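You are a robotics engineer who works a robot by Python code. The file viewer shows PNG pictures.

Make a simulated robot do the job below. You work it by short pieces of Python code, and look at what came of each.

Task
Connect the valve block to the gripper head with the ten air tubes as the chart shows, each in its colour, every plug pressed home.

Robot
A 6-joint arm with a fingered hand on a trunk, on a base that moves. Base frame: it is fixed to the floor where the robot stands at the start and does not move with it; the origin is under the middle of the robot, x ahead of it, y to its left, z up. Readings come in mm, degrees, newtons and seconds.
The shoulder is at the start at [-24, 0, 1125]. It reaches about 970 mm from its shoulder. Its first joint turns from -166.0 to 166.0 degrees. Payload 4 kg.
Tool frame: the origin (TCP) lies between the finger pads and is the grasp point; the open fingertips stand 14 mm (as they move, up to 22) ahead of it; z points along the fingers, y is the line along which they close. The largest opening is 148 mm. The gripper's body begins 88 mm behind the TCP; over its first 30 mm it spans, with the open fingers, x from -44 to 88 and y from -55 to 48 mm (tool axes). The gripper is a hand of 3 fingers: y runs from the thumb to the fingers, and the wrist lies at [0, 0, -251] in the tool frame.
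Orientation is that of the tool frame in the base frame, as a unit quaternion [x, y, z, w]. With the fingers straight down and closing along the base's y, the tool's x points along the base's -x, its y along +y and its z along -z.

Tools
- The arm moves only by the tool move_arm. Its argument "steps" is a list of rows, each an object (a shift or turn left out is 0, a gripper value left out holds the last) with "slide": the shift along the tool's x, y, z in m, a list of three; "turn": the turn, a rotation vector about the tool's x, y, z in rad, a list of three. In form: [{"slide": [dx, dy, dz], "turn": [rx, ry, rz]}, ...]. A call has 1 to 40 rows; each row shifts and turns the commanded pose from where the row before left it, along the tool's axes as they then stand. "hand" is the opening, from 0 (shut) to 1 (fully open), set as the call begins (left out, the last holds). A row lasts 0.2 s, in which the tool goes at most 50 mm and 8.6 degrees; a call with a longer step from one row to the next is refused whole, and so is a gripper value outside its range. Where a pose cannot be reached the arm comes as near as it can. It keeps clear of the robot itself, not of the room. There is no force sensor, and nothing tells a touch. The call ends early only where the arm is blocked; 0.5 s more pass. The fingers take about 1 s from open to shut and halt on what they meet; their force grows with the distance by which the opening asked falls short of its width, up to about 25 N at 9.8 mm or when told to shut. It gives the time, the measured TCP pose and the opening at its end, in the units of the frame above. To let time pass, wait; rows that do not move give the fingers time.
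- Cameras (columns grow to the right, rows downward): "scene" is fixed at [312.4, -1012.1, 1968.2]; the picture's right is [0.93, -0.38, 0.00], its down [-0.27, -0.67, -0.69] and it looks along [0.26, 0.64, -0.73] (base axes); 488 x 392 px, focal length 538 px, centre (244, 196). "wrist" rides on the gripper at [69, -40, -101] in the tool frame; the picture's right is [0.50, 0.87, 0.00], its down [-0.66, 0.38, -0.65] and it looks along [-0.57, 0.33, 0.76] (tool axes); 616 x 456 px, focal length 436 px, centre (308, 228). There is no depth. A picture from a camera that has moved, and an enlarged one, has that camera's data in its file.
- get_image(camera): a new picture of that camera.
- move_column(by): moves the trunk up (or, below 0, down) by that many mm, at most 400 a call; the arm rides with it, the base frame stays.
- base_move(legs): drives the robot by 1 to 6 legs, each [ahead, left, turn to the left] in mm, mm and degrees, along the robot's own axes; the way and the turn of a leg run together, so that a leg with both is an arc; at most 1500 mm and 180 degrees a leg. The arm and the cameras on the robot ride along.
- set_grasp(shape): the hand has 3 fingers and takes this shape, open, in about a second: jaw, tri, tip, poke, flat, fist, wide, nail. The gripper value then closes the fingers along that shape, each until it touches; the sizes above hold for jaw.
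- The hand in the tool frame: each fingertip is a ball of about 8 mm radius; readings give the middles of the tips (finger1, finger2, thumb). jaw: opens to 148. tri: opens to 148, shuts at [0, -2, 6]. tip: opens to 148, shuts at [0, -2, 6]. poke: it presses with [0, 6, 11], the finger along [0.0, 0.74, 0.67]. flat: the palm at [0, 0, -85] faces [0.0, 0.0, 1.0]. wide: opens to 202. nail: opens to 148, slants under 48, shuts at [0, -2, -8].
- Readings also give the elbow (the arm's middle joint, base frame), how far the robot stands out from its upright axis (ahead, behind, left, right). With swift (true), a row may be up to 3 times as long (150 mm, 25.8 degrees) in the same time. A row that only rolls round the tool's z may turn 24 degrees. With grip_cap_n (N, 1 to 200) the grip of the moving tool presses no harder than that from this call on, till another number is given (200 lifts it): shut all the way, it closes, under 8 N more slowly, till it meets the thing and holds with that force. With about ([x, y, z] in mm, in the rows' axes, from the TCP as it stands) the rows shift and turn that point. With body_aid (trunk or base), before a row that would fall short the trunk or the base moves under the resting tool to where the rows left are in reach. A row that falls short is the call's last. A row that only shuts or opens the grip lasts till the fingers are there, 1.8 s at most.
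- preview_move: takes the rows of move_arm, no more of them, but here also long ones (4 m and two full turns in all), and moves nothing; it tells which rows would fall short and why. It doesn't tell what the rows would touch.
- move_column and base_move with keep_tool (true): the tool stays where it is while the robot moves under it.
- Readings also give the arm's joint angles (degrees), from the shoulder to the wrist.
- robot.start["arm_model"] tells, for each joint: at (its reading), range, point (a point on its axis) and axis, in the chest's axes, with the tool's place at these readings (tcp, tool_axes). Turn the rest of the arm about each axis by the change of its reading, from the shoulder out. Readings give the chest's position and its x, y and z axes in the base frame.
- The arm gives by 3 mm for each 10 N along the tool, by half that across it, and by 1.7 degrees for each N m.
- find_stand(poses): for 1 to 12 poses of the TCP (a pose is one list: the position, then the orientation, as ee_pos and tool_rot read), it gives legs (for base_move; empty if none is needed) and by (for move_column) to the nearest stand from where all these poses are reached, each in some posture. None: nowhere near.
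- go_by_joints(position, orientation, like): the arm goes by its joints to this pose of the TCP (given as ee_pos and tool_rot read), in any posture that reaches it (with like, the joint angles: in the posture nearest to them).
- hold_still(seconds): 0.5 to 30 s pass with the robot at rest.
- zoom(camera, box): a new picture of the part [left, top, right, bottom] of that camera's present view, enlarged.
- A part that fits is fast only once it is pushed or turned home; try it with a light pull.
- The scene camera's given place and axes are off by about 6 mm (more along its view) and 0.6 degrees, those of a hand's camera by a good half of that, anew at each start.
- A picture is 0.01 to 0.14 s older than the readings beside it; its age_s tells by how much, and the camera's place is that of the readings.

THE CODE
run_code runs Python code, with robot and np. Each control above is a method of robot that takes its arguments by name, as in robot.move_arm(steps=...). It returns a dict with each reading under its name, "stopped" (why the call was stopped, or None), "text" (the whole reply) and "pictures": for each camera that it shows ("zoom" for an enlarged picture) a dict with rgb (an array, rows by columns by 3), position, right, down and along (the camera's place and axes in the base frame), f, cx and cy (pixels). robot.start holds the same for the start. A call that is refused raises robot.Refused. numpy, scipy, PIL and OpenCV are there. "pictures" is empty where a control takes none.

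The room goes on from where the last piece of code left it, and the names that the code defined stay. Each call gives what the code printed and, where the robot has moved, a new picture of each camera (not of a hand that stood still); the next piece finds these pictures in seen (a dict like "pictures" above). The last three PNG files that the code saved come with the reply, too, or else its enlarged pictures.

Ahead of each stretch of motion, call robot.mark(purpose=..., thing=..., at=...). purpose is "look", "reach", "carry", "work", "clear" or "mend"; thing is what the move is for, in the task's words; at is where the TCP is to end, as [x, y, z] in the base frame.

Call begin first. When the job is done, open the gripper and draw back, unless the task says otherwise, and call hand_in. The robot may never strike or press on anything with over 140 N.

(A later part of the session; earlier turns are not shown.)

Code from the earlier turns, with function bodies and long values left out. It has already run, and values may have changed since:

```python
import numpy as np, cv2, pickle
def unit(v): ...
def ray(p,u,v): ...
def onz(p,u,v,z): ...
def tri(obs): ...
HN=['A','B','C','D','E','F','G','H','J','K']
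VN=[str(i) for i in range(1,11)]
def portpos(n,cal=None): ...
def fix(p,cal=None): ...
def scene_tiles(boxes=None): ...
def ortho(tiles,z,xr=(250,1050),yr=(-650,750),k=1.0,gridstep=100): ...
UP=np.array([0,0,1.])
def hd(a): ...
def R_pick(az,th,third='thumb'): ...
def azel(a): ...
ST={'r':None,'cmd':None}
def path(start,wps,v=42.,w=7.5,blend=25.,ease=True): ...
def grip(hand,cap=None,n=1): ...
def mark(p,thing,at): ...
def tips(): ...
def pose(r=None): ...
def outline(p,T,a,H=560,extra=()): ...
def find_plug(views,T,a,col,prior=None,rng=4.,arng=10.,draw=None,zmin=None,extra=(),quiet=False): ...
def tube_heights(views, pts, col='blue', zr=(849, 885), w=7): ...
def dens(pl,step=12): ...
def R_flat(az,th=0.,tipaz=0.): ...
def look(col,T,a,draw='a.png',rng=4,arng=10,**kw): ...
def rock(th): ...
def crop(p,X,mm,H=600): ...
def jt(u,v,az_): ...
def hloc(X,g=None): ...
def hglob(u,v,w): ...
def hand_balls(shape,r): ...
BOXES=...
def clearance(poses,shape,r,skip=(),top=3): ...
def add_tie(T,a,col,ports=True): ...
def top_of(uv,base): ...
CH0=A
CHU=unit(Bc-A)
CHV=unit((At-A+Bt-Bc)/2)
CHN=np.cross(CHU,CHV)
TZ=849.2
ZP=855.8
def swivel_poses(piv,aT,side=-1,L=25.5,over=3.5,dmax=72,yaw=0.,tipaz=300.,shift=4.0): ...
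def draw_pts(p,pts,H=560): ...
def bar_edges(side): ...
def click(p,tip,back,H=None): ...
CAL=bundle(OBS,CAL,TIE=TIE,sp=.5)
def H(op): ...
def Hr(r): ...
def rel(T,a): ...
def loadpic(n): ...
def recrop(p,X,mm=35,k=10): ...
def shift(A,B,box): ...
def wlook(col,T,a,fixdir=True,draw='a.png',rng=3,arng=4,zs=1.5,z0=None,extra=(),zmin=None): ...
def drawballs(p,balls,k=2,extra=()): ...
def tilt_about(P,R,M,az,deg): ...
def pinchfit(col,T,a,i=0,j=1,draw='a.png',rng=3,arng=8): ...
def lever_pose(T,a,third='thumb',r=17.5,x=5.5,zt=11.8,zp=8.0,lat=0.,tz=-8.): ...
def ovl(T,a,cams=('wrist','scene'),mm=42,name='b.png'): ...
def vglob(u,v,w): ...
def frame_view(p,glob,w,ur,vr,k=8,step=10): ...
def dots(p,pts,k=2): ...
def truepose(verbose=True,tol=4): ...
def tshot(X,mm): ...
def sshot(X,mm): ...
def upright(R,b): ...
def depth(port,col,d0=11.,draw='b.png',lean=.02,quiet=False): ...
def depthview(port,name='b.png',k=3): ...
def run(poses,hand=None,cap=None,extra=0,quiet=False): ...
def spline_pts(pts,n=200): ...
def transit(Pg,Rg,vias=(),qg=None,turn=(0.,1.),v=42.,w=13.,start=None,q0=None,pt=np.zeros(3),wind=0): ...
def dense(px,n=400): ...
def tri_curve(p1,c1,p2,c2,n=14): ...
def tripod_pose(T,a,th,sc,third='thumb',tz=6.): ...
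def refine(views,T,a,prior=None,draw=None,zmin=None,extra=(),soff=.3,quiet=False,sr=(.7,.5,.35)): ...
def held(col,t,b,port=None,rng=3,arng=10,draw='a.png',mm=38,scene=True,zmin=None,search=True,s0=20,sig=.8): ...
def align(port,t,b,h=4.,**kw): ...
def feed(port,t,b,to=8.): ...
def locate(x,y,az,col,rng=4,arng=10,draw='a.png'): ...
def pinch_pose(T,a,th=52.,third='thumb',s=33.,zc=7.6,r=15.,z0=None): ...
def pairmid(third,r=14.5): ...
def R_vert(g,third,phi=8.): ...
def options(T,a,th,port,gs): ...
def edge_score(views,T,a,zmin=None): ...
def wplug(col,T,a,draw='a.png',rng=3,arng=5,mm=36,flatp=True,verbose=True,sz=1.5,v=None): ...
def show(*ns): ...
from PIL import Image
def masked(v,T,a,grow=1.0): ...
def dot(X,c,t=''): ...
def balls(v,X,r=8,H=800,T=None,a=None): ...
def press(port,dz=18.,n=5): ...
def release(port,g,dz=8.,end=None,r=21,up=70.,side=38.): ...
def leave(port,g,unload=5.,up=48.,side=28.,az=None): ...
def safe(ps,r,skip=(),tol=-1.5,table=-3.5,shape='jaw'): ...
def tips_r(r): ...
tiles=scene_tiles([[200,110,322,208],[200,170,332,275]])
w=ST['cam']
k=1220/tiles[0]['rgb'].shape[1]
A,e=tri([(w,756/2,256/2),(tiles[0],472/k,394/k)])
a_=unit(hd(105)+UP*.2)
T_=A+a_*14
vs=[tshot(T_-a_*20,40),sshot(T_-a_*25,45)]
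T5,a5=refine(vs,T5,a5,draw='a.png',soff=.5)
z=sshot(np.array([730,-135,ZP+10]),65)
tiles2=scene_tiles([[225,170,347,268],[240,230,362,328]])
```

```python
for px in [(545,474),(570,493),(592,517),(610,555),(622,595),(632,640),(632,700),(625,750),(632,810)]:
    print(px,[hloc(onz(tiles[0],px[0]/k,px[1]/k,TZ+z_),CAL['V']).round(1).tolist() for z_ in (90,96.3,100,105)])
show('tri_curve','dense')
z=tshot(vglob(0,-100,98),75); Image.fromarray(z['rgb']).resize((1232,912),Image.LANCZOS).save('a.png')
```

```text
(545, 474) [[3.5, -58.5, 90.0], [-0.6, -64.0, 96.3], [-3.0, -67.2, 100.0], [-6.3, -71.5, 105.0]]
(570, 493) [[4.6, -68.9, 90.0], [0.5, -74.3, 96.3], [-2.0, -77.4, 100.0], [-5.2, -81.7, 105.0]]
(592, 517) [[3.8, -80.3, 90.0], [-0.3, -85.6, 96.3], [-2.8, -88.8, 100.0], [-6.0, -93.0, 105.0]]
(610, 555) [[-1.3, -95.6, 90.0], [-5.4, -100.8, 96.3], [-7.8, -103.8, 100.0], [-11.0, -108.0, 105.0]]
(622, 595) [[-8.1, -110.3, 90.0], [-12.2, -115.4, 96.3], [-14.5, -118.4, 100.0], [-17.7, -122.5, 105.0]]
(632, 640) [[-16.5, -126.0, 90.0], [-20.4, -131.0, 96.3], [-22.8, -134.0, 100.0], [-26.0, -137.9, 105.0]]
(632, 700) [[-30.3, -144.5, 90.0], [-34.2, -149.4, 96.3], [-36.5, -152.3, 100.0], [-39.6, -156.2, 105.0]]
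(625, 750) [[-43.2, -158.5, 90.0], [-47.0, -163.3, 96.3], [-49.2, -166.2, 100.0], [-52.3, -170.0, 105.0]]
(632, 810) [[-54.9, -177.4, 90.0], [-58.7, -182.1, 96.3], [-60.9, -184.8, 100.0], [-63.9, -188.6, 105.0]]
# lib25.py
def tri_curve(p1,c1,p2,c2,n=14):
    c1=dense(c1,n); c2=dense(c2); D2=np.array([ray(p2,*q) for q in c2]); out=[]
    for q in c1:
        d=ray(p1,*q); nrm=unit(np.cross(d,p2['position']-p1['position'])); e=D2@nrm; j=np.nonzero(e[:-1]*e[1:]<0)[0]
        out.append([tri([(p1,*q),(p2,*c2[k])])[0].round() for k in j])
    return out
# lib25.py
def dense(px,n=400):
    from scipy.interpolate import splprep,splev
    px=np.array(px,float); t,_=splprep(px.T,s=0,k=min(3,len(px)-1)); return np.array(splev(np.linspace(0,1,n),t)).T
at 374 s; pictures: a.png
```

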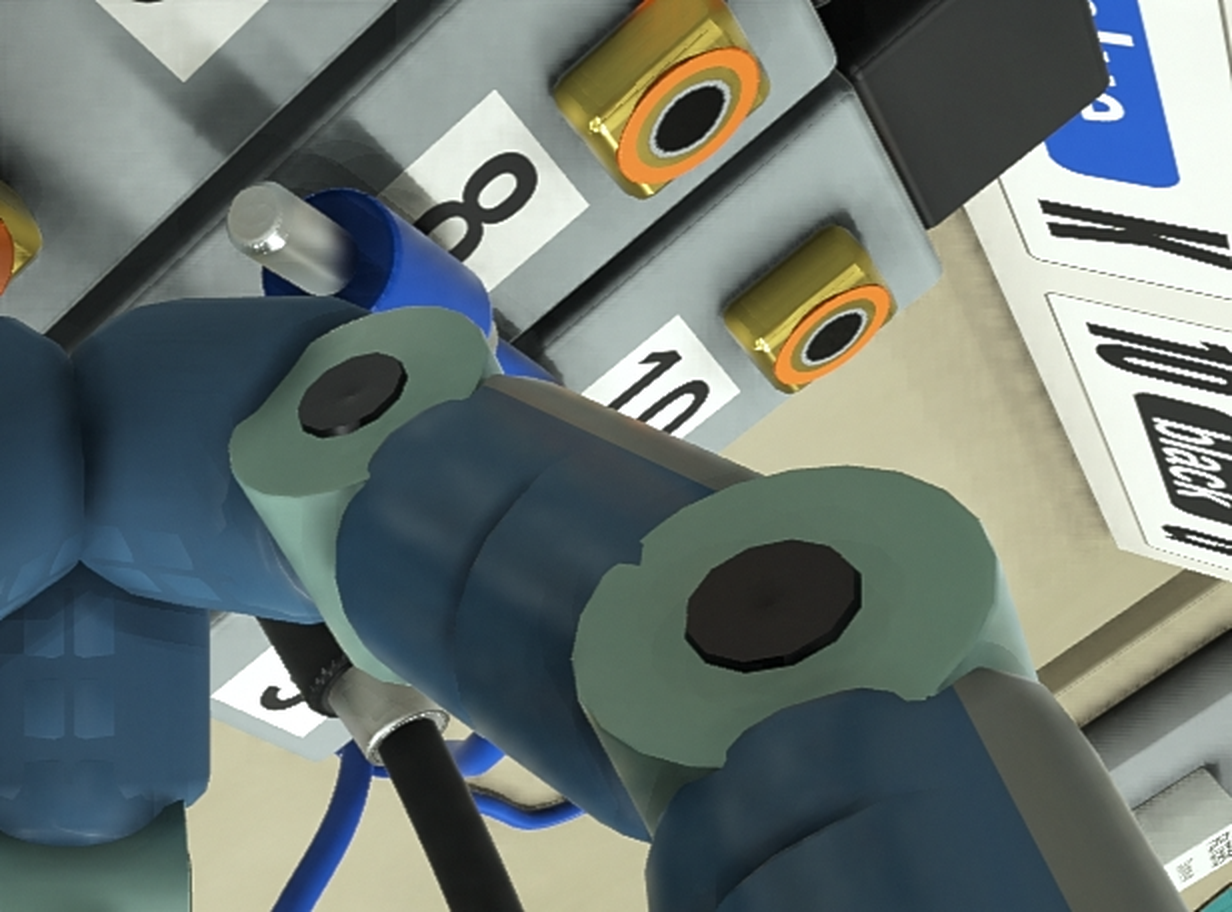

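```python
for n in VN+HN:
    k_='V' if n in VN else 'H'; c=hloc(portpos(n),CAL[k_]); BOXES.append((k_,'fit'+n,(c[0]-8,c[0]+8),(c[1]-8,c[1]+8),(c[2]-9,c[2])))
for i,bx in enumerate(BOXES):
    if bx[1]=='valve': BOXES[i]=('V','valve',(-57.5,82),(-126.5,126.5),(0,93.3))
ST['cmd']=pose(); P0,R0=ST['cmd']
th_t=np.array([0,-32,6.]); Rg=R_pick(120,0)
Xb=T5-a5*20; Xh=Xb+UP*27
Ph=Xh-Rg@th_t; print(hloc(Ph,CAL['V']))
ps=transit(Ph,Rg,vias=[vglob(-2,6,146),vglob(30,-28,146),vglob(20,-60,140)],v=24,w=7)
safe(ps[1:],32)
mark('mend','other plug of the blue tube 5-K: draw it to the edge of the valve block',Ph-UP*15)
run(ps,hand=Hr(32),cap=200,extra=1)
P,R=truepose()
vs=[tshot(T5-a5*20,45),sshot(T5-a5*25,50)]
T6,a6=refine(vs,T5,a5,draw='a.png',soff=.5,sr=(1.2,.7,.5,.35)); rel(T6,a6)
```

```text
[  4.96 -64.98 136.01]
transit rows 8 roll 2.0 end [-15.  37.   0.  74.  -2.  61.  89.] min [-33.  37.   0.  64. -32.  61.  89.] max [-15.  43.   0.  74.  -2.  71. 119.] step 5.0
[('plug7', (10.4, 'f20', 1)), ('fit3', (16.1, 'th0', 0)), ('fit9', (19.9, 'f20', 6)), ('valve', (21.3, 'th0', 0))]
t 375.6 P [761.05   5.01 985.33] dP [-0.53  0.02  0.13] dR [-0.2  -0.01 -0.06] w 45.5 tips [[28.0, 16.6, 6.2], [-26.6, 15.7, 6.0], [0.1, -32.2, 6.1]] q [-15.  38.   0.  74.  -2.  62.  90.]
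ports ['5', '8'] shift [-0.53 -1.36  0.65] rot [-0.08 -0.04 -0.2 ] res 0.23
refined [740.37  51.16 956.26] (106.5, 9.6) n 266 inl 174 med 0.092 off [-0.36  0.69] sd [0.07 0.07 0.19]
f1: s 56.3 lat -36.9 up 33.4 z 130.6 | f2: s 67.7 lat 16.5 up 35.6 z 130.9 | th: s 15.8 lat 1.5 up 26.5 z 130.5 r [32.6 30.9 32.2] tz [6.2 6.  6.1]
at 376 s; pictures: scene, wrist, a.png
```

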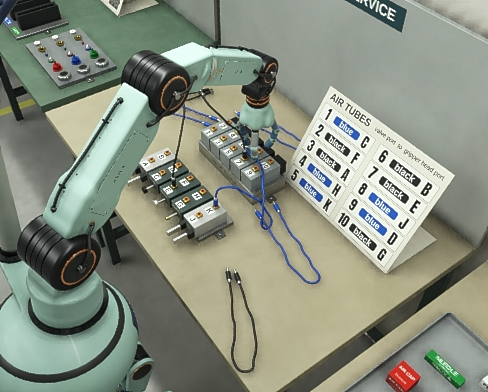

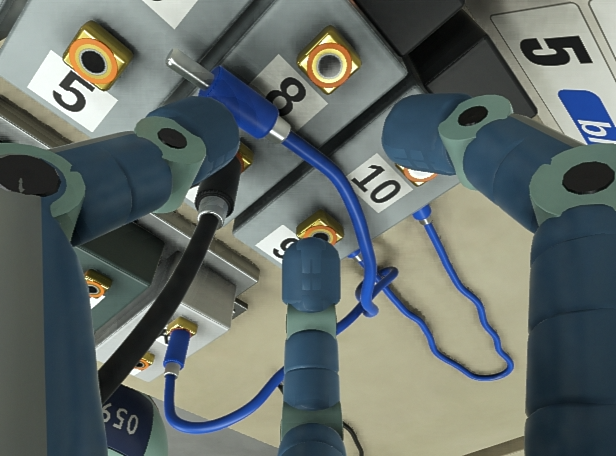

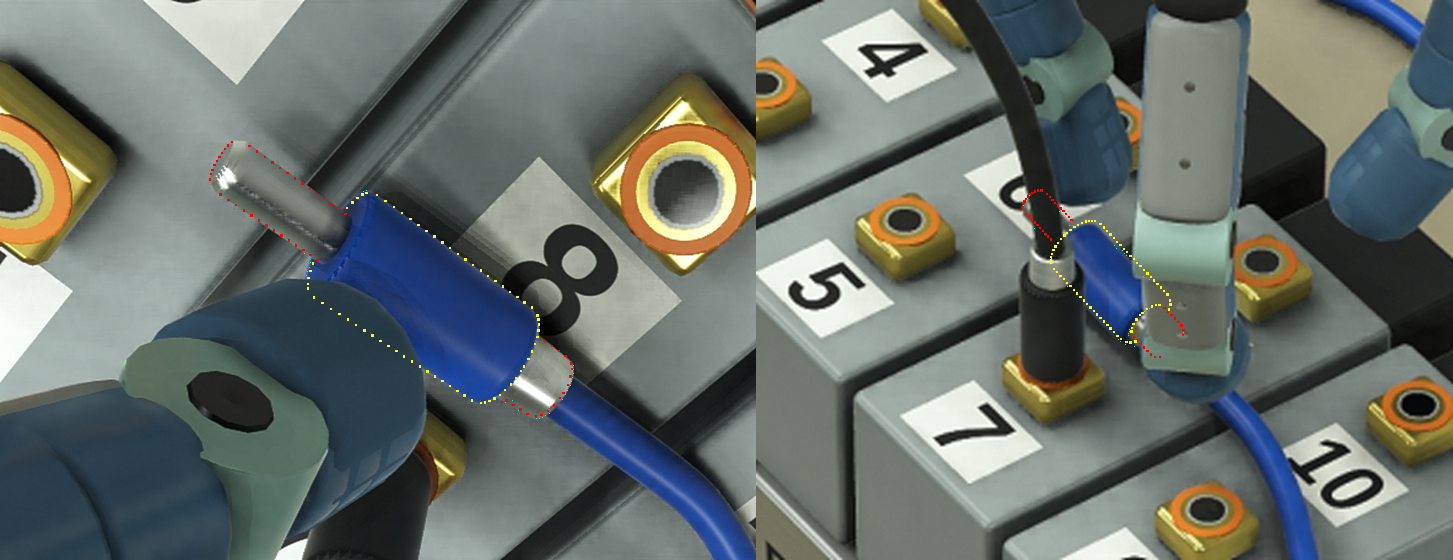

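```python
ST['cmd']=pose(); P0,R0=ST['cmd']; th_t=np.array(ST['r']['fingertips'][2])
u0,v0,_=hloc(T6-a6*21.5,CAL['V']); zt=111.3
R1=R_pick(118,-3); R2=R_pick(104,-3)
p1=[(vglob(u0,v0,z_)-R1@th_t,R1) for z_ in (123,116,zt+1,zt)]
p2=transit(vglob(u0+3,v0-72,zt)-R2@th_t,R2,start=p1[-1],pt=th_t,v=14,w=5)
safe(p1+p2,32,tol=-2)
mark('mend','other plug of the blue tube 5-K: draw it to the edge of the valve block',p2[-1][0])
run(p1+p2)
P,R=truepose(); X=tips(); a_=hd(100); T_=X[2]+a_*21; T_[2]=TZ+99.8
vs=[tshot(T_-a_*25,50),sshot(T_-a_*25,60)]
T7,a7=find_plug(vs,T_,a_,'blue',rng=6,arng=20,quiet=True)
T7,a7=refine(vs,T7,a7,draw='a.png',soff=.7); rel(T7,a7); print(hloc(T7,CAL['V']),hloc(T7-a7*41.5,CAL['V']))
```

```text
transit rows 8 roll 14.0 end [ -9.  36.   0.  80.  -5.  57. 101.] min [-16.  36.   0.  74.  -6.  57.  90.] max [ -9.  38.   0.  80.  -2.  62. 101.] step 5.0
[('fit9', (3.2, 'f20', 5)), ('fit10', (3.3, 'f10', 6)), ('plug7', (4.0, 'th1', 6)), ('fit7', (7.7, 'th0', 5))]
t 378.7 P [773.95 -68.61 966.66] dP [ 0.06  0.73 -1.61] dR [-0.18  0.14  0.36] w 47.2 tips [[28.0, 16.6, 6.2], [-26.6, 15.7, 6.0], [0.1, -32.2, 6.1]] q [-10.  36.   0.  79.  -5.  58. 101.]
ports ['10'] shift [-1.05  0.34  0.25] rot [ 0.01  0.03 -0.01] res 0.01
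refined [763.15 -24.2  926.4 ] (68.6, -42.0) n 32 inl 15 med 0.2 off [ 0.04 -0.03] sd [0.28 0.17 0.47]
f1: s 49.4 lat -57.7 up 2.8 z 112.3 | f2: s 72.8 lat -12.9 up -17.8 z 112.7 | th: s 30.5 lat -6.6 up 16.5 z 109.9 r [32.6 30.9 32.2] tz [6.2 6.  6.1]
[ -0.4  -93.73  77.2 ] [ -18.1  -118.99  104.96]
at 379 s; pictures: scene, wrist, a.png
```

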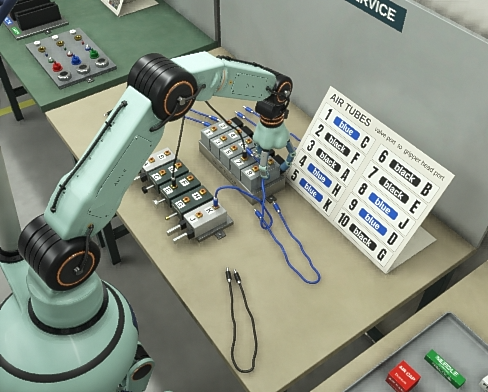

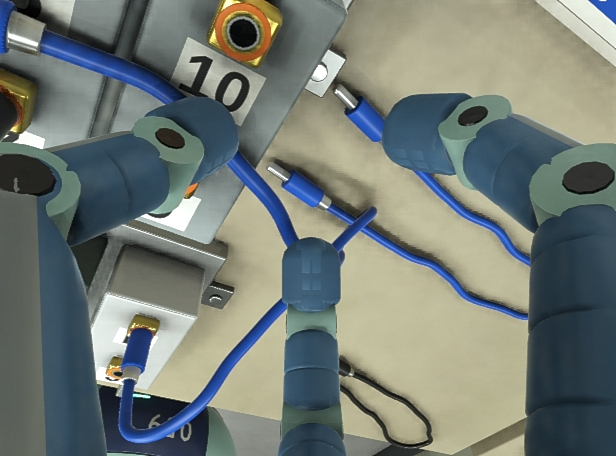

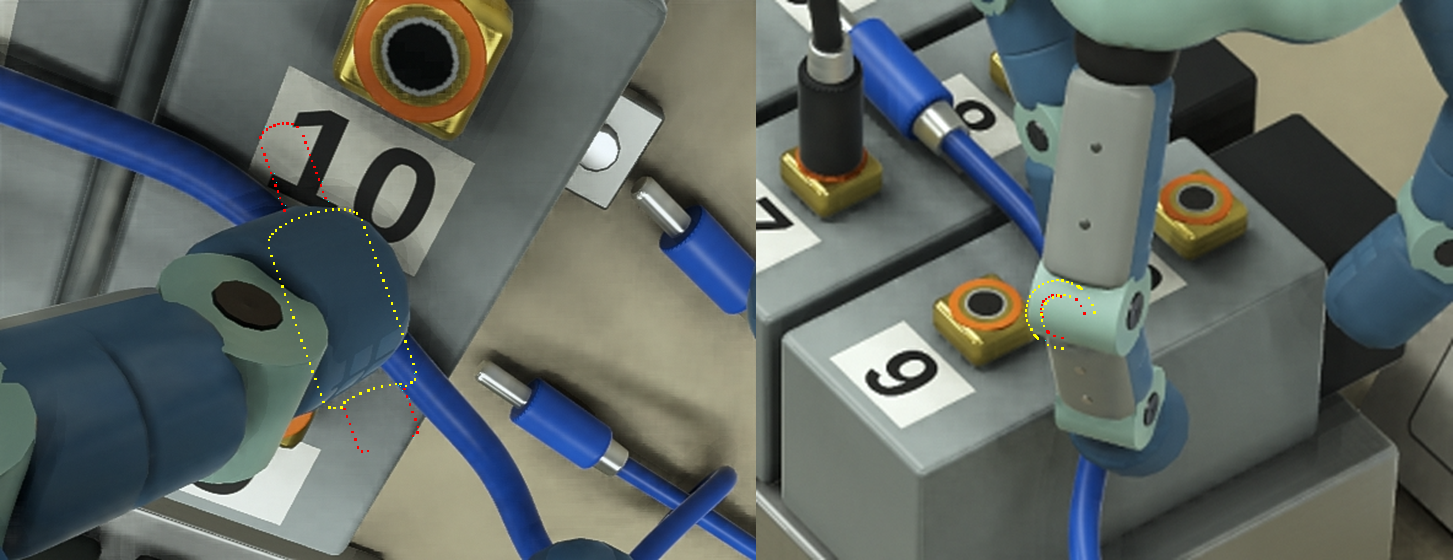

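```python
vs=[sshot(T6-a6*28,45),tshot(T6-a6*50,45)]
T7,a7=find_plug(vs[:1],T6-a6*4,a6,'blue',rng=5,arng=8,quiet=True,prior=lambda t_,a_:[(t_[2]-38*a_[2]-TZ-99.9)/.3,(a_[2]-.15)/.05])
T7,a7=refine(vs,T7,a7,draw='a.png',soff=.7,prior=lambda t_,a_:[(t_[2]-38*a_[2]-TZ-99.9)/.5]); print(hloc(T7,CAL['V']),hloc(T7-a7*41.5,CAL['V']))
```

```text
refined [741.44  50.87 955.06] (105.8, 9.0) n 180 inl 128 med 0.094 off [ 0.06 -0.09] sd [0.13 0.29 0.29]
[ -3.79 -15.65 105.86] [ -2.26 -56.61  99.35]
at 379 s; pictures: a.png
```

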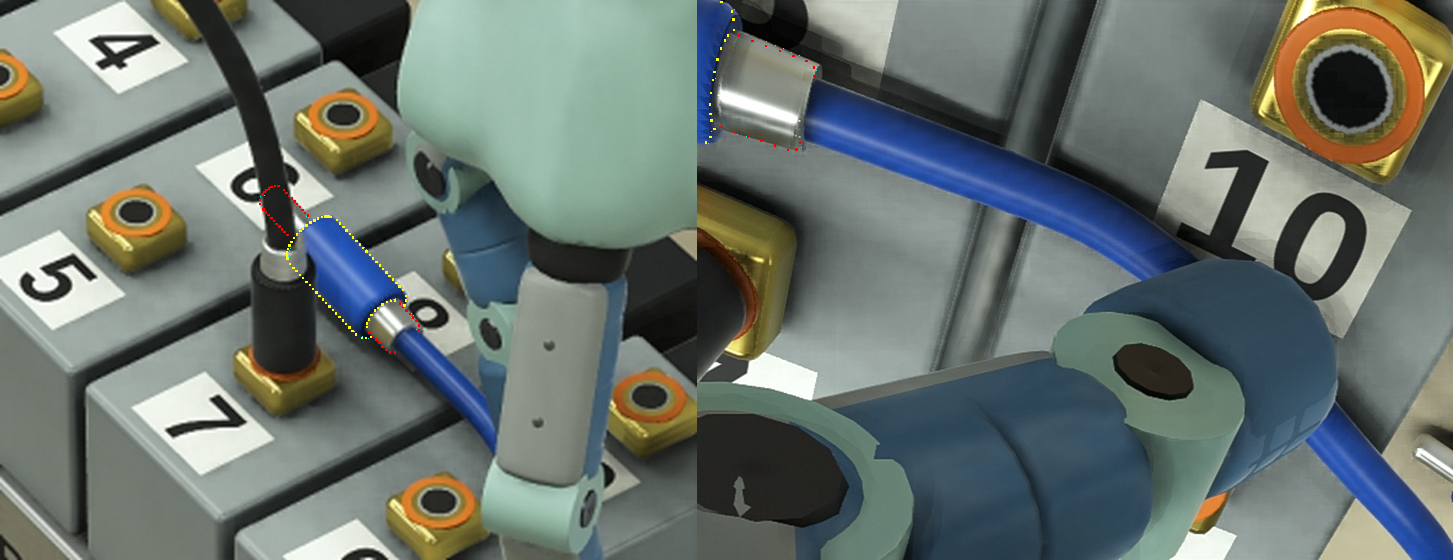

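```python
P0,R0=pose(); ST['cmd']=(P0,R0); th_t=np.array(ST['r']['fingertips'][2]); X0=P0+R0@th_t
u0,v0,_=hloc(T7-a7*3.5,CAL['V']); zt=110.3
R1=R_pick(118,-4); R2=R_pick(104,-4)
p0=transit(vglob(u0,v0,123)-R1@th_t,R1,vias=[vglob(1,-92,124),vglob(0,-45,128)],pt=th_t,v=22,w=5)
p1=[(vglob(u0,v0,z_)-R1@th_t,R1) for z_ in (116,zt+1,zt)]
p2=transit(vglob(u0+2,-107,zt)-R2@th_t,R2,start=p1[-1],pt=th_t,v=14,w=5)
safe(p0+p1+p2,32,tol=-2)
mark('mend','other plug of the blue tube 5-K: draw it to the edge of the valve block',p2[-1][0])
run(p0+p1+p2)
P,R=truepose(); X=tips(); a_=hd(100); T_=X[2]+a_*7; T_[2]=TZ+99
vs=[tshot(T_-a_*25,50),sshot(T_-a_*25,60)]
T8,a8=find_plug(vs,T_,a_,'blue',rng=6,arng=20,quiet=True)
T8,a8=refine(vs,T8,a8,draw='a.png',soff=.7); rel(T8,a8); print(hloc(T8,CAL['V']),hloc(T8-a8*41.5,CAL['V']))
```

```text
transit rows 7 roll -14.0 end [-18.  38.   0.  73.  -7.  62.  97.] min [-18.  36.   0.  73.  -7.  58.  97.] max [-10.  38.   0.  79.  -5.  62. 101.] step 2.0
transit rows 9 roll 14.0 end [-10.  36.   0.  80.  -6.  58. 102.] min [-18.  36.   0.  74.  -7.  58.  97.] max [-10.  39.   0.  80.  -5.  60. 102.] step 8.0
[('fit9', (3.1, 'f20', 13)), ('fit10', (3.1, 'f10', 13)), ('fit8', (3.5, 'f10', 9)), ('plug7', (3.9, 'th1', 14))]
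t 382.7 P [775.5  -67.71 968.71] dP [2.87 0.47 0.88] dR [ 0.37 -0.13  0.03] w 47.4 tips [[28.0, 16.6, 6.2], [-26.6, 15.7, 6.0], [0.1, -32.2, 6.1]] q [-10.  36.   0.  79.  -6.  58. 102.]
ports ['10'] shift [-1.07 -0.4   0.4 ] rot [-0.01  0.03 -0.  ] res 0.01
refined [759.75 -24.26 946.27] (99.4, -8.3) n 142 inl 107 med 0.057 off [-0.17 -0.49] sd [0.16 0.15 0.3 ]
f1: s 62.3 lat -36.6 up 8.9 z 114.9 | f2: s 65.7 lat 17.9 up 8.4 z 114.8 | th: s 16.0 lat -4.9 up 12.5 z 111.8 r [32.6 30.9 32.2] tz [6.2 6.  6.1]
[ -3.72 -92.98  97.07] [  -6.74 -133.93  103.07]
at 383 s; pictures: scene, wrist, a.png
```

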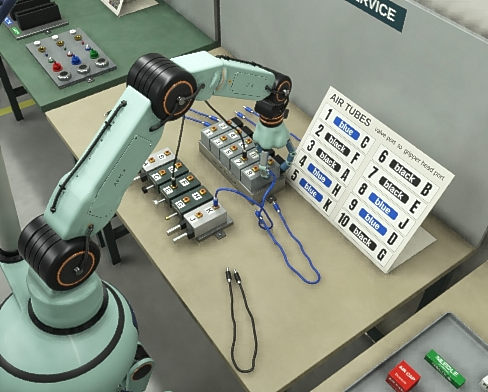

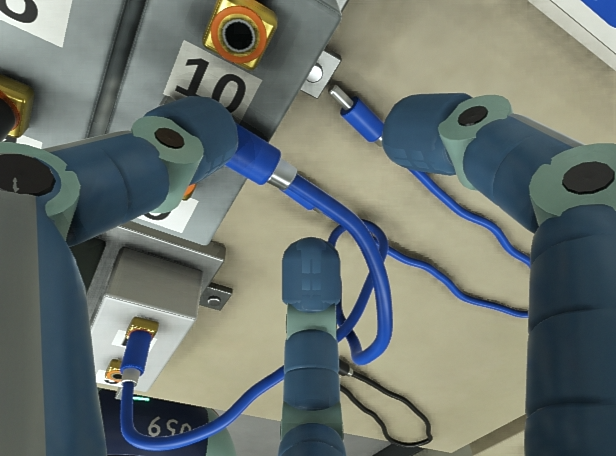

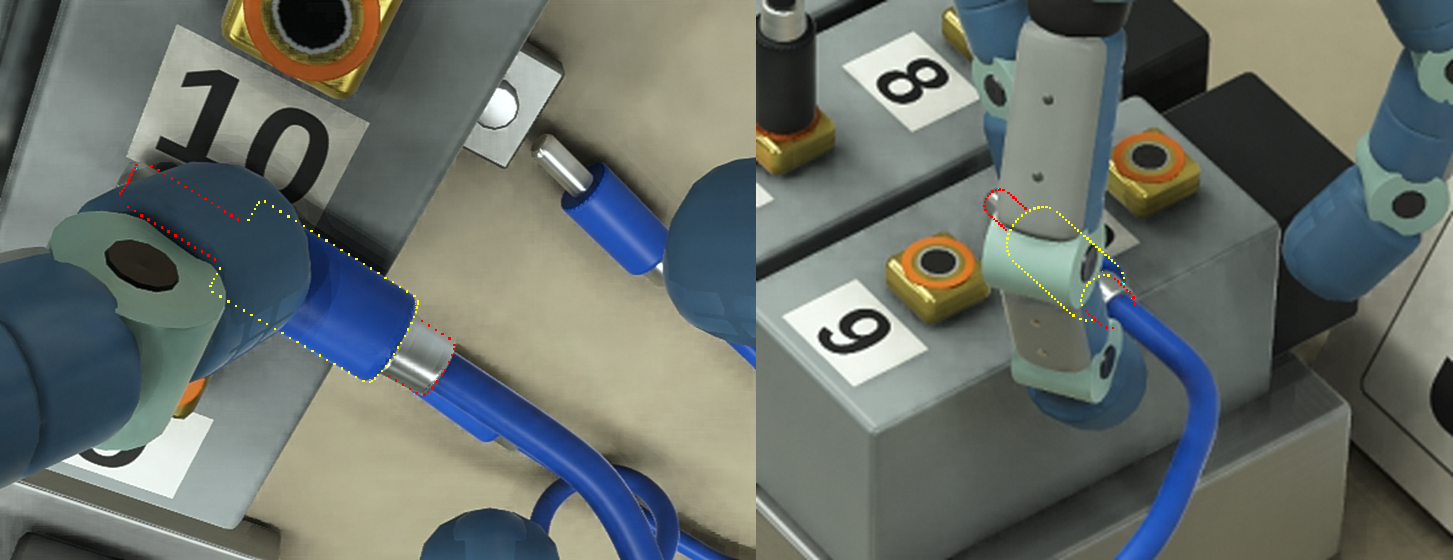

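```python
P0,R0=pose(); ST['cmd']=(P0,R0)
Pg,Rg=tripod_pose(T8,a8,50,40.8)
ps=transit(Pg,Rg,vias=[(P0+Pg)/2+UP*6],v=10,w=11)
safe(ps,32,tol=-2); safe(ps[-1:],11)
mark('reach','other plug of the blue tube 5-K',Pg)
run(ps,extra=0)
P,R=truepose()
vs=[tshot(T8-a8*25,45),sshot(T8-a8*25,55)]
T9,a9=find_plug(vs,T8,a8,'blue',rng=4,arng=12,quiet=True)
T9,a9=refine(vs,T9,a9,draw='a.png',soff=.7); rel(T9,a9); print(hloc(T9,CAL['V']),hloc(T9-a9*41.5,CAL['V']), tripod_pose(T9,a9,50,40.8)[0]-P)
```

```text
transit rows 8 roll 5.0 end [11. 43.  0. 86. 57. 67. 48.] min [-10.  34.   0.  79.  -6.  53.  48.] max [ 11.  43.   0.  87.  57.  67. 102.] step 11.0
[('valve', (6.0, 'f20', 7)), ('fit9', (11.4, 'th0', 0)), ('fit10', (12.4, 'th0', 0)), ('plug7', (26.5, 'th1', 0))]
[('valve', (1.6, 'f20', 0)), ('fit9', (11.5, 'th0', 0)), ('fit10', (20.0, 'f10', 0)), ('vbase', (44.1, 'f10', 0))]
t 384.9 P [766.17 -67.44 954.01] dP [-0.95  1.18 -2.01] dR [-0.19  0.01 -0.24] w 48.2 tips [[28.0, 16.6, 6.2], [-27.8, 14.9, 5.6], [0.1, -32.2, 6.1]] q [11. 43.  0. 86. 58. 67. 48.]
ports ['5', '9'] shift [-0.38 -0.42  1.15] rot [ 0.01  0.03 -0.03] res 0.08
refined [772.18 -33.43 939.28] (121.4, -35.5) n 101 inl 63 med 0.061 off [-0.24  0.86] sd [0.3  0.32 0.46]
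f1: s 33.8 lat -0.4 up -25.2 z 89.2 | f2: s 17.2 lat 51.0 up -11.1 z 91.0 | th: s 23.3 lat 13.5 up 28.2 z 126.6 r [32.6 31.5 32.2] tz [6.2 5.6 6.1]
[   6.19 -104.82   90.08] [  16.49 -136.99  114.19] [25.98  2.08 11.7 ]
at 386 s; pictures: scene, wrist, a.png
```

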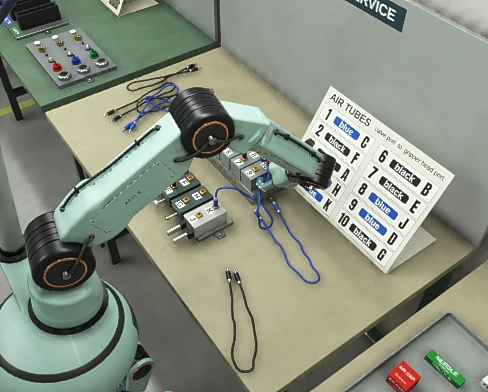

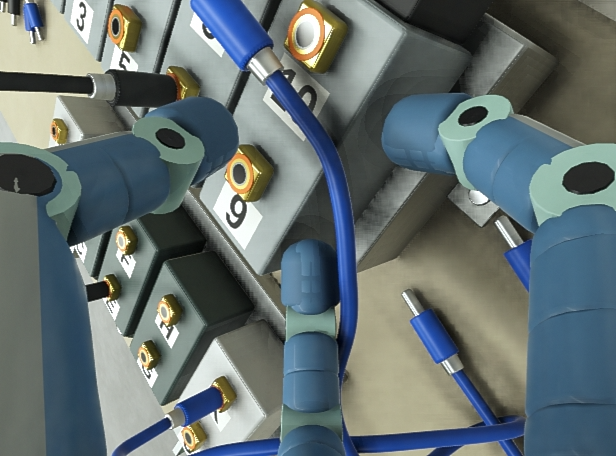

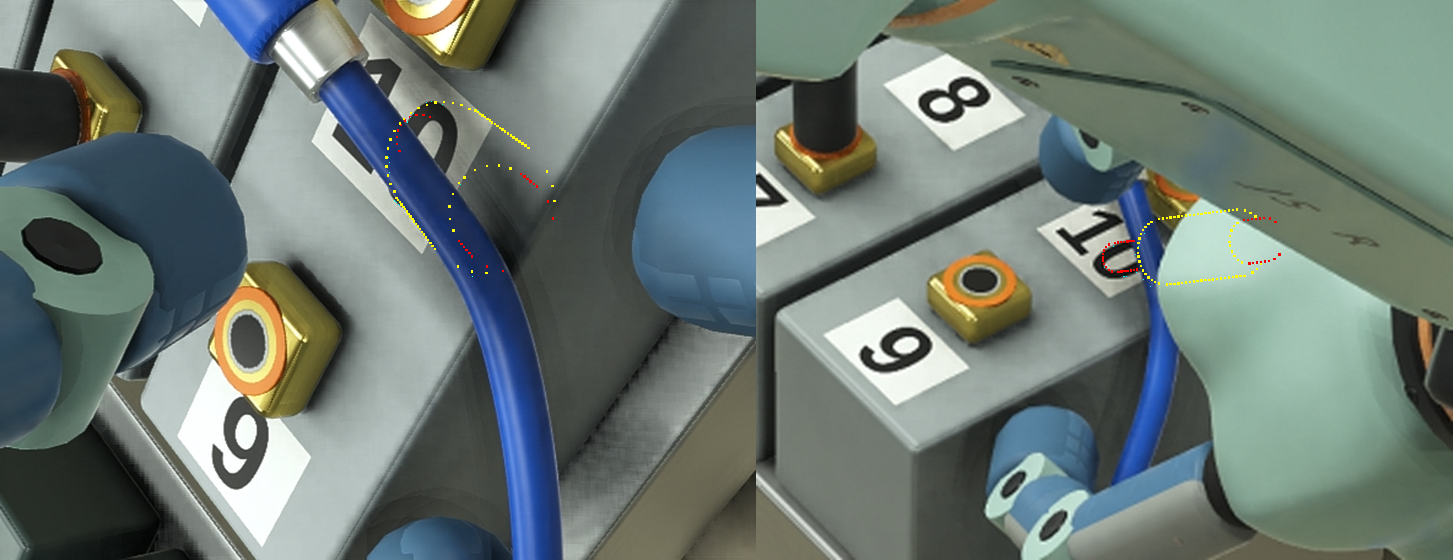

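```python
k1=560/456; k2=560/392
c1=np.array([(342,78),(385,140),(435,198),(478,255),(505,320),(522,400),(531,480),(536,550)])/k1
c2=(np.array([(1131,188),(1141,235),(1156,290),(1161,340),(1152,400),(1138,450),(1128,485)])-[756,0])/k2
for o in tri_curve(vs[0],c1,vs[1],c2,n=16): print([hloc(x,CAL['V']).round(1).tolist() for x in o])
v=tshot(vglob(0,-75,100),40); T_=vglob(0,-48,103); a_=unit(hd(108)+UP*.1)
T9,a9=find_plug([v],T_,a_,'blue',rng=7,arng=12,quiet=True,prior=lambda t_,a_:[(t_[2]-38*a_[2]-TZ-99.9)/.3,(a_[2]-.1)/.08])
outline(v,T9,a9).save('a.png'); print(hloc(T9,CAL['V']),hloc(T9-a9*45,CAL['V']),azel(a9)); print(hloc(tips(),CAL['V']))
```

```text
[[11.5, -103.6, 104.8]]
[[9.8, -106.3, 103.8]]
[[8.8, -110.2, 101.8]]
[[7.1, -112.8, 100.8]]
[[6.2, -116.7, 98.8]]
[[5.5, -119.6, 96.8]]
[[3.6, -123.3, 95.8]]
[[1.9, -126.0, 94.8]]
[[-0.0, -129.6, 93.8]]
[[-2.9, -133.0, 92.8]]
[[-5.6, -135.5, 92.8]]
[[-8.4, -138.9, 92.8]]
[[-11.1, -141.3, 91.8]]
[[-14.0, -144.8, 91.8]]
[[-17.6, -147.0, 91.8]]
[[-20.5, -150.4, 91.8]]
[-12.5  -59.18 103.54] [-35.58 -97.57  99.23] (72.6, 5.5)
[[  19.4  -144.88   89.23]
 [ -36.17 -139.84   90.98]
 [  -5.89 -111.37  126.61]]
at 386 s; pictures: a.png
```

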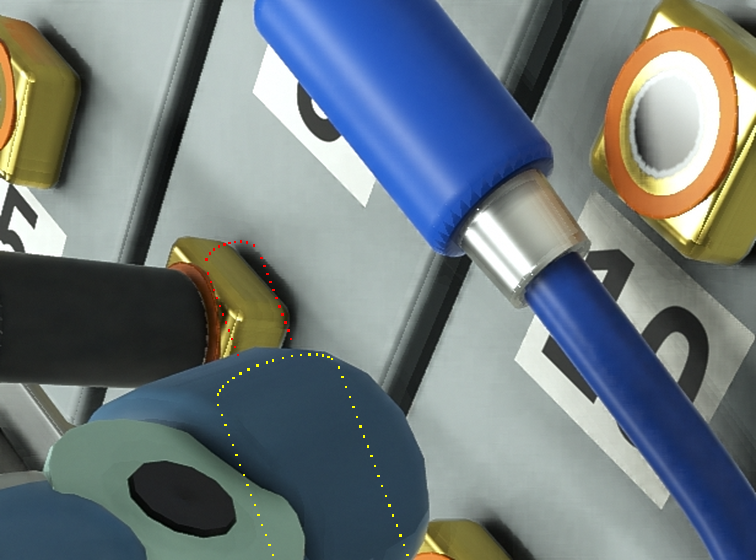

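```python
F=vglob(11.8,-102,105); a_=unit(hd(80)+UP*.45); T_=F+a_*45
v=tshot(T_-a_*30,42)
T9,a9=wplug('blue',T_,a_,flatp=False,sz=8,rng=6,arng=14,v=v,draw='a.png'); print(hloc(T9,CAL['V']),hloc(T9-a9*45,CAL['V']))
```

```text
[(53.8, -2.2), (52.0, -1.7), (51.3, -1.7), (51.2, -1.8), (41.8, -1.2)]
plug [779.3   12.51 968.35] (86.3, 18.9) offset [-2.34  0.32 -2.16]
f1: s 86.0 lat -20.4 up -2.2 z 89.2 | f2: s 96.5 lat 34.1 up 3.3 z 91.0 | th: s 50.7 lat 13.7 up 25.3 z 126.6 r [32.6 31.5 32.2] tz [6.2 5.6 6.1]
[ 23.96 -61.86 119.15] [  11.29 -102.5   104.56]
at 386 s; pictures: a.png
```

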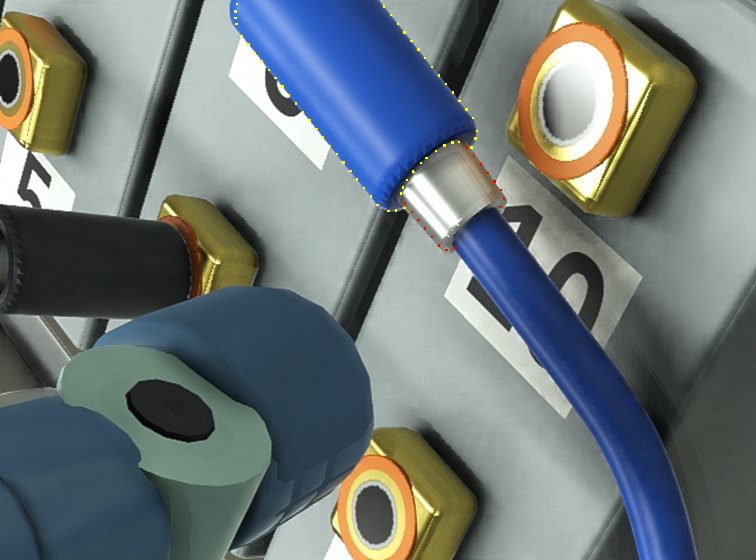

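```python
P0,R0=pose(); ST['cmd']=(P0,R0)
Rg=R_pick(91,55); Cc=vglob(-4.5,-135.5,91.3); Pg=Cc-Rg@[0,0,6]
ps=path(ST['cmd'],[(Pg,Rg)],v=6,w=5)
safe(ps,32,tol=-2); safe(ps[-1:],10,tol=-3.5)
mark('reach','blue tube 5-K, just behind its plug',Pg)
run(ps,quiet=True)
grip(0,cap=14,n=3)
P,R=truepose(); X=tips(); print(hloc(X,CAL['V']))
v=tshot(X.mean(0)+a9*25,60); balls(v,X,H=800).save('a.png')
```

```text
[('valve', (2.5, 'f20', 3)), ('fit9', (16.1, 'th0', 3)), ('fit10', (16.5, 'th0', 3)), ('vbase', (23.5, 'f20', 3))]
[('valve', (-1.1, 'th0', 0)), ('fit9', (12.6, 'th0', 0)), ('fit10', (17.0, 'th0', 0)), ('vbase', (32.5, 'f10', 0))]
t 390.0 P [768.65 -73.42 944.61] dP [-0.46 -2.74  0.67] dR [-0.12 -0.06  0.33] w 0.1 tips [[6.2, 4.4, 7.0], [-6.1, 4.4, 7.1], [-0.1, -6.1, 7.2]] q [13. 43.  0. 92. 68. 64. 43.]
ports ['B'] shift [ 0.5   0.51 -0.02] rot [ 0.01 -0.01 -0.06] res 0.08
[[   0.68 -140.68   87.77]
 [ -11.32 -137.96   87.69]
 [  -4.16 -133.27   96.23]]
at 390 s; pictures: scene, wrist, a.png
```

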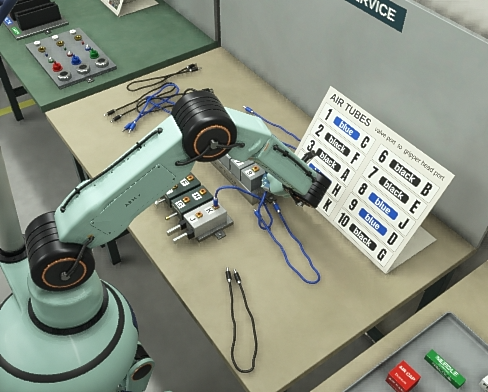

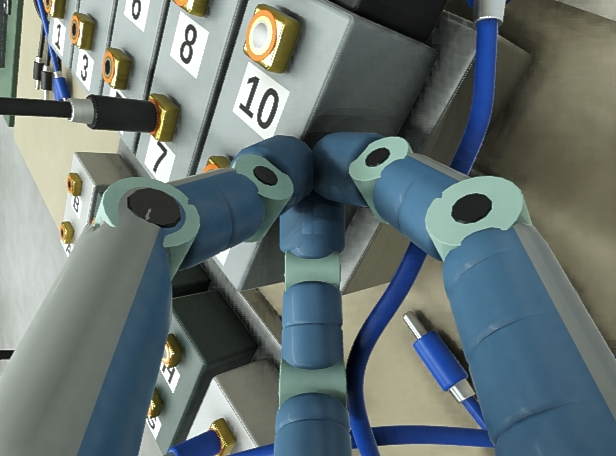

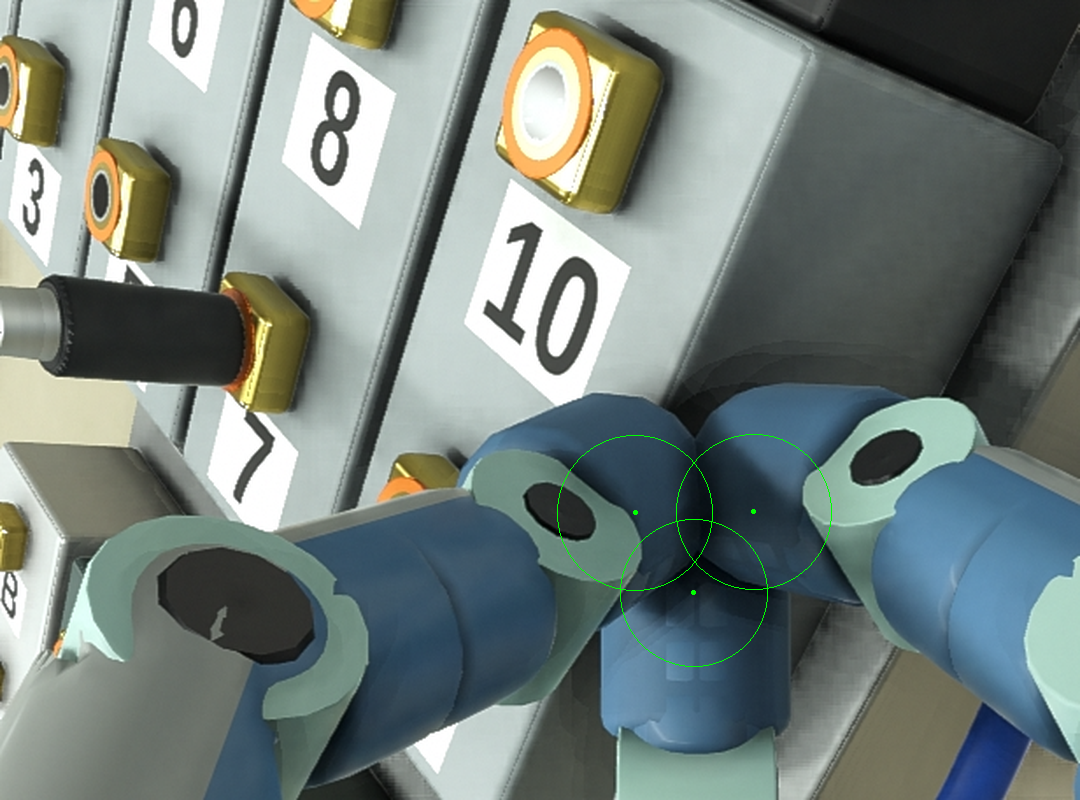

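```python
w=ST['cam']
for z_ in (5,25,48,70): print(z_,[hloc(onz(w,*p,TZ+z_),CAL['V']).round().tolist() for p in ((490,12),(480,120),(410,270),(362,380))])
z=sshot(np.array([780,-110,ZP+30]),130); Image.fromarray(z['rgb']).resize((1220,980),Image.LANCZOS).save('a.png')
z=robot.zoom(camera='wrist',box=[400,0,600,148])['pictures']['zoom']; Image.fromarray(z['rgb']).resize((924,684),Image.LANCZOS).save('b.png')
```

```text
5 [[62.0, -114.0, 5.0], [25.0, -135.0, 5.0], [-49.0, -144.0, 5.0], [-118.0, -155.0, 5.0]]
25 [[60.0, -125.0, 25.0], [28.0, -144.0, 25.0], [-38.0, -152.0, 25.0], [-100.0, -162.0, 25.0]]
48 [[58.0, -138.0, 48.0], [30.0, -154.0, 48.0], [-26.0, -161.0, 48.0], [-79.0, -170.0, 48.0]]
70 [[56.0, -151.0, 70.0], [33.0, -164.0, 70.0], [-15.0, -170.0, 70.0], [-59.0, -177.0, 70.0]]
at 390 s; pictures: a.png, b.png
```

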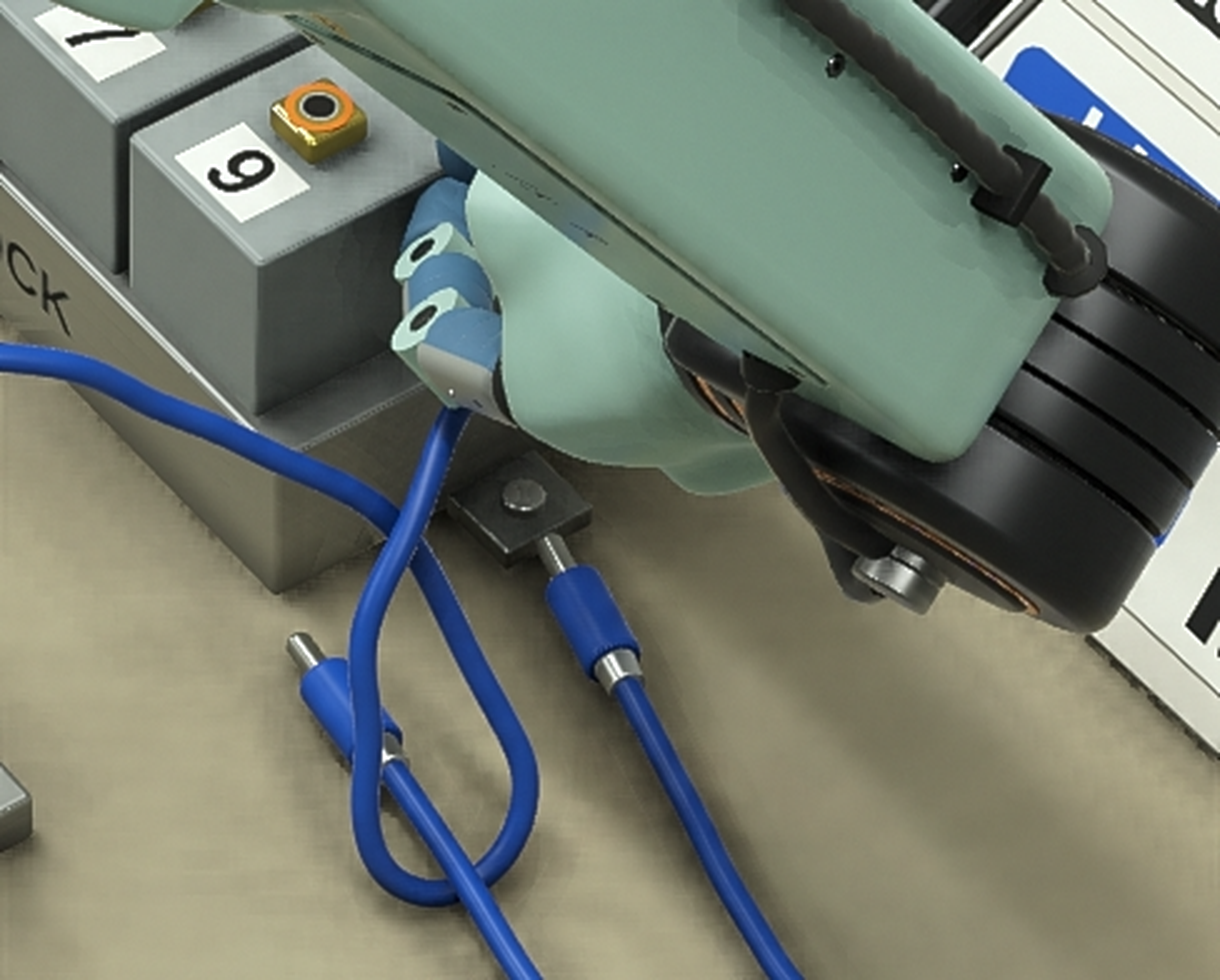

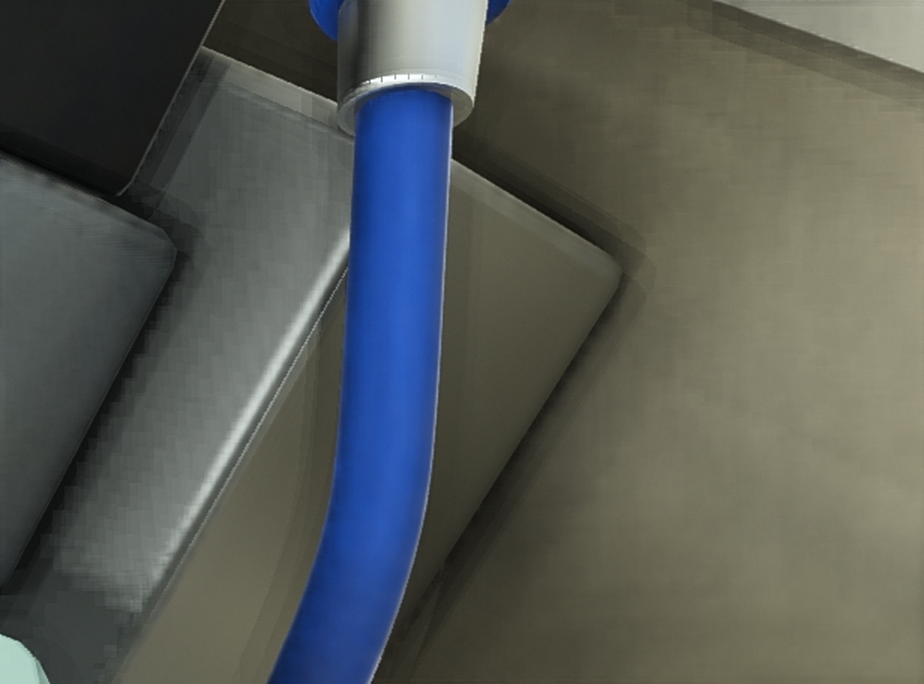

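```python
zf=tshot(onz(w,485,60,TZ+60),55)
def from_width(p,A,B,dia):
    r1,r2=ray(p,*A),ray(p,*B); ang=np.arccos(r1@r2); return p['position']+unit(r1+r2)*dia/2/np.sin(ang/2)
kk=924/200
for A,B,dia in (((338,105),(474,100),8.4),((354,160),(451,160),6.),((346,330),(441,332),6.),((334,490),(430,505),6.),((285,640),(380,672),6.)):
    X=from_width(w,(400+A[0]/kk,A[1]/kk),(400+B[0]/kk,B[1]/kk),dia); print(hloc(X,CAL['V']).round(1))
print(hloc(w['position'],CAL['V']), CH0,CHU,CHV,CHN)
print(hloc(CH0,CAL['V']),hloc(CH0+CHV*100,CAL['V']),hloc(CH0+CHU*100,CAL['V']))
```

```text
[  55.5 -139.6   48.7]
[  52.4 -142.    49.5]
[  43.1 -147.    48. ]
[  34.2 -155.3   54. ]
[  25.7 -162.1   62.9]
[  45.92 -216.07  186.09] [860.71 -22.82 849.  ] [ 0.19 -0.98  0.  ] [0.39 0.07 0.92] [-0.9  -0.17  0.4 ]
[  94.73 -115.4    -0.2 ] [ 134.19 -117.44   91.66] [  89.58 -215.27   -0.2 ]
at 390 s; pictures: 1209_zoom.png
```

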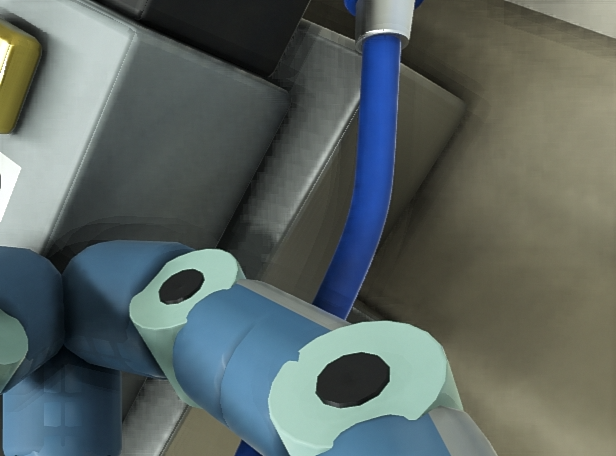

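```python
wA=dict(ST['cam']); wA['rgb']=fix(robot.get_image(camera='wrist')['pictures']['wrist'])['rgb']
ST['cmd']=pose(); P0,R0=ST['cmd']
Rg=R_pick(48,48); Cc=vglob(20,-166,63); Ph=Cc+UP*22-Rg@[0,0,6]
ps=transit(Ph,Rg,vias=[P0+vglob(5,-16,6)-vglob(0,0,0)],v=14,w=9)
safe(ps[1:],21,tol=-2)
mark('mend','blue tube 5-K, just behind its plug',Ph-UP*22)
run(ps[:2],quiet=True); run(ps[2:],hand=Hr(21),cap=200)
P,R=truepose(); wB=ST['cam']
z=sshot(Cc,90); Image.fromarray(z['rgb']).resize((976,784),Image.LANCZOS).save('b.png')
Image.fromarray(wB['rgb']).resize((1232,912),Image.LANCZOS).save('a.png')
```

```text
transit rows 8 roll 28.0 end [  7.  31.   0. 114. 111.  33.  35.] min [ 7. 31.  0. 92. 68. 33. 35.] max [ 13.  43.   0. 114. 111.  64.  45.] step 10.0
[('valve', (8.1, 'f20', 0)), ('fit10', (17.6, 'th0', 0)), ('fit9', (20.8, 'th0', 0)), ('vbase', (24.7, 'f20', 6))]
t 393.3 P [796.87 -92.7  937.94] dP [-0.18  0.24 -0.28] dR [ 0.14  0.41 -0.02] w 26.4 tips [[18.1, 9.8, 6.1], [-17.7, 11.2, 5.7], [0.0, -21.4, 5.9]] q [  7.  31.   0. 114. 111.  32.  36.]
ports ['9'] shift [0.51 0.51 0.36] rot [ 0.02 -0.   -0.02] res 0.01
at 393 s; pictures: scene, wrist, b.png, a.png
```

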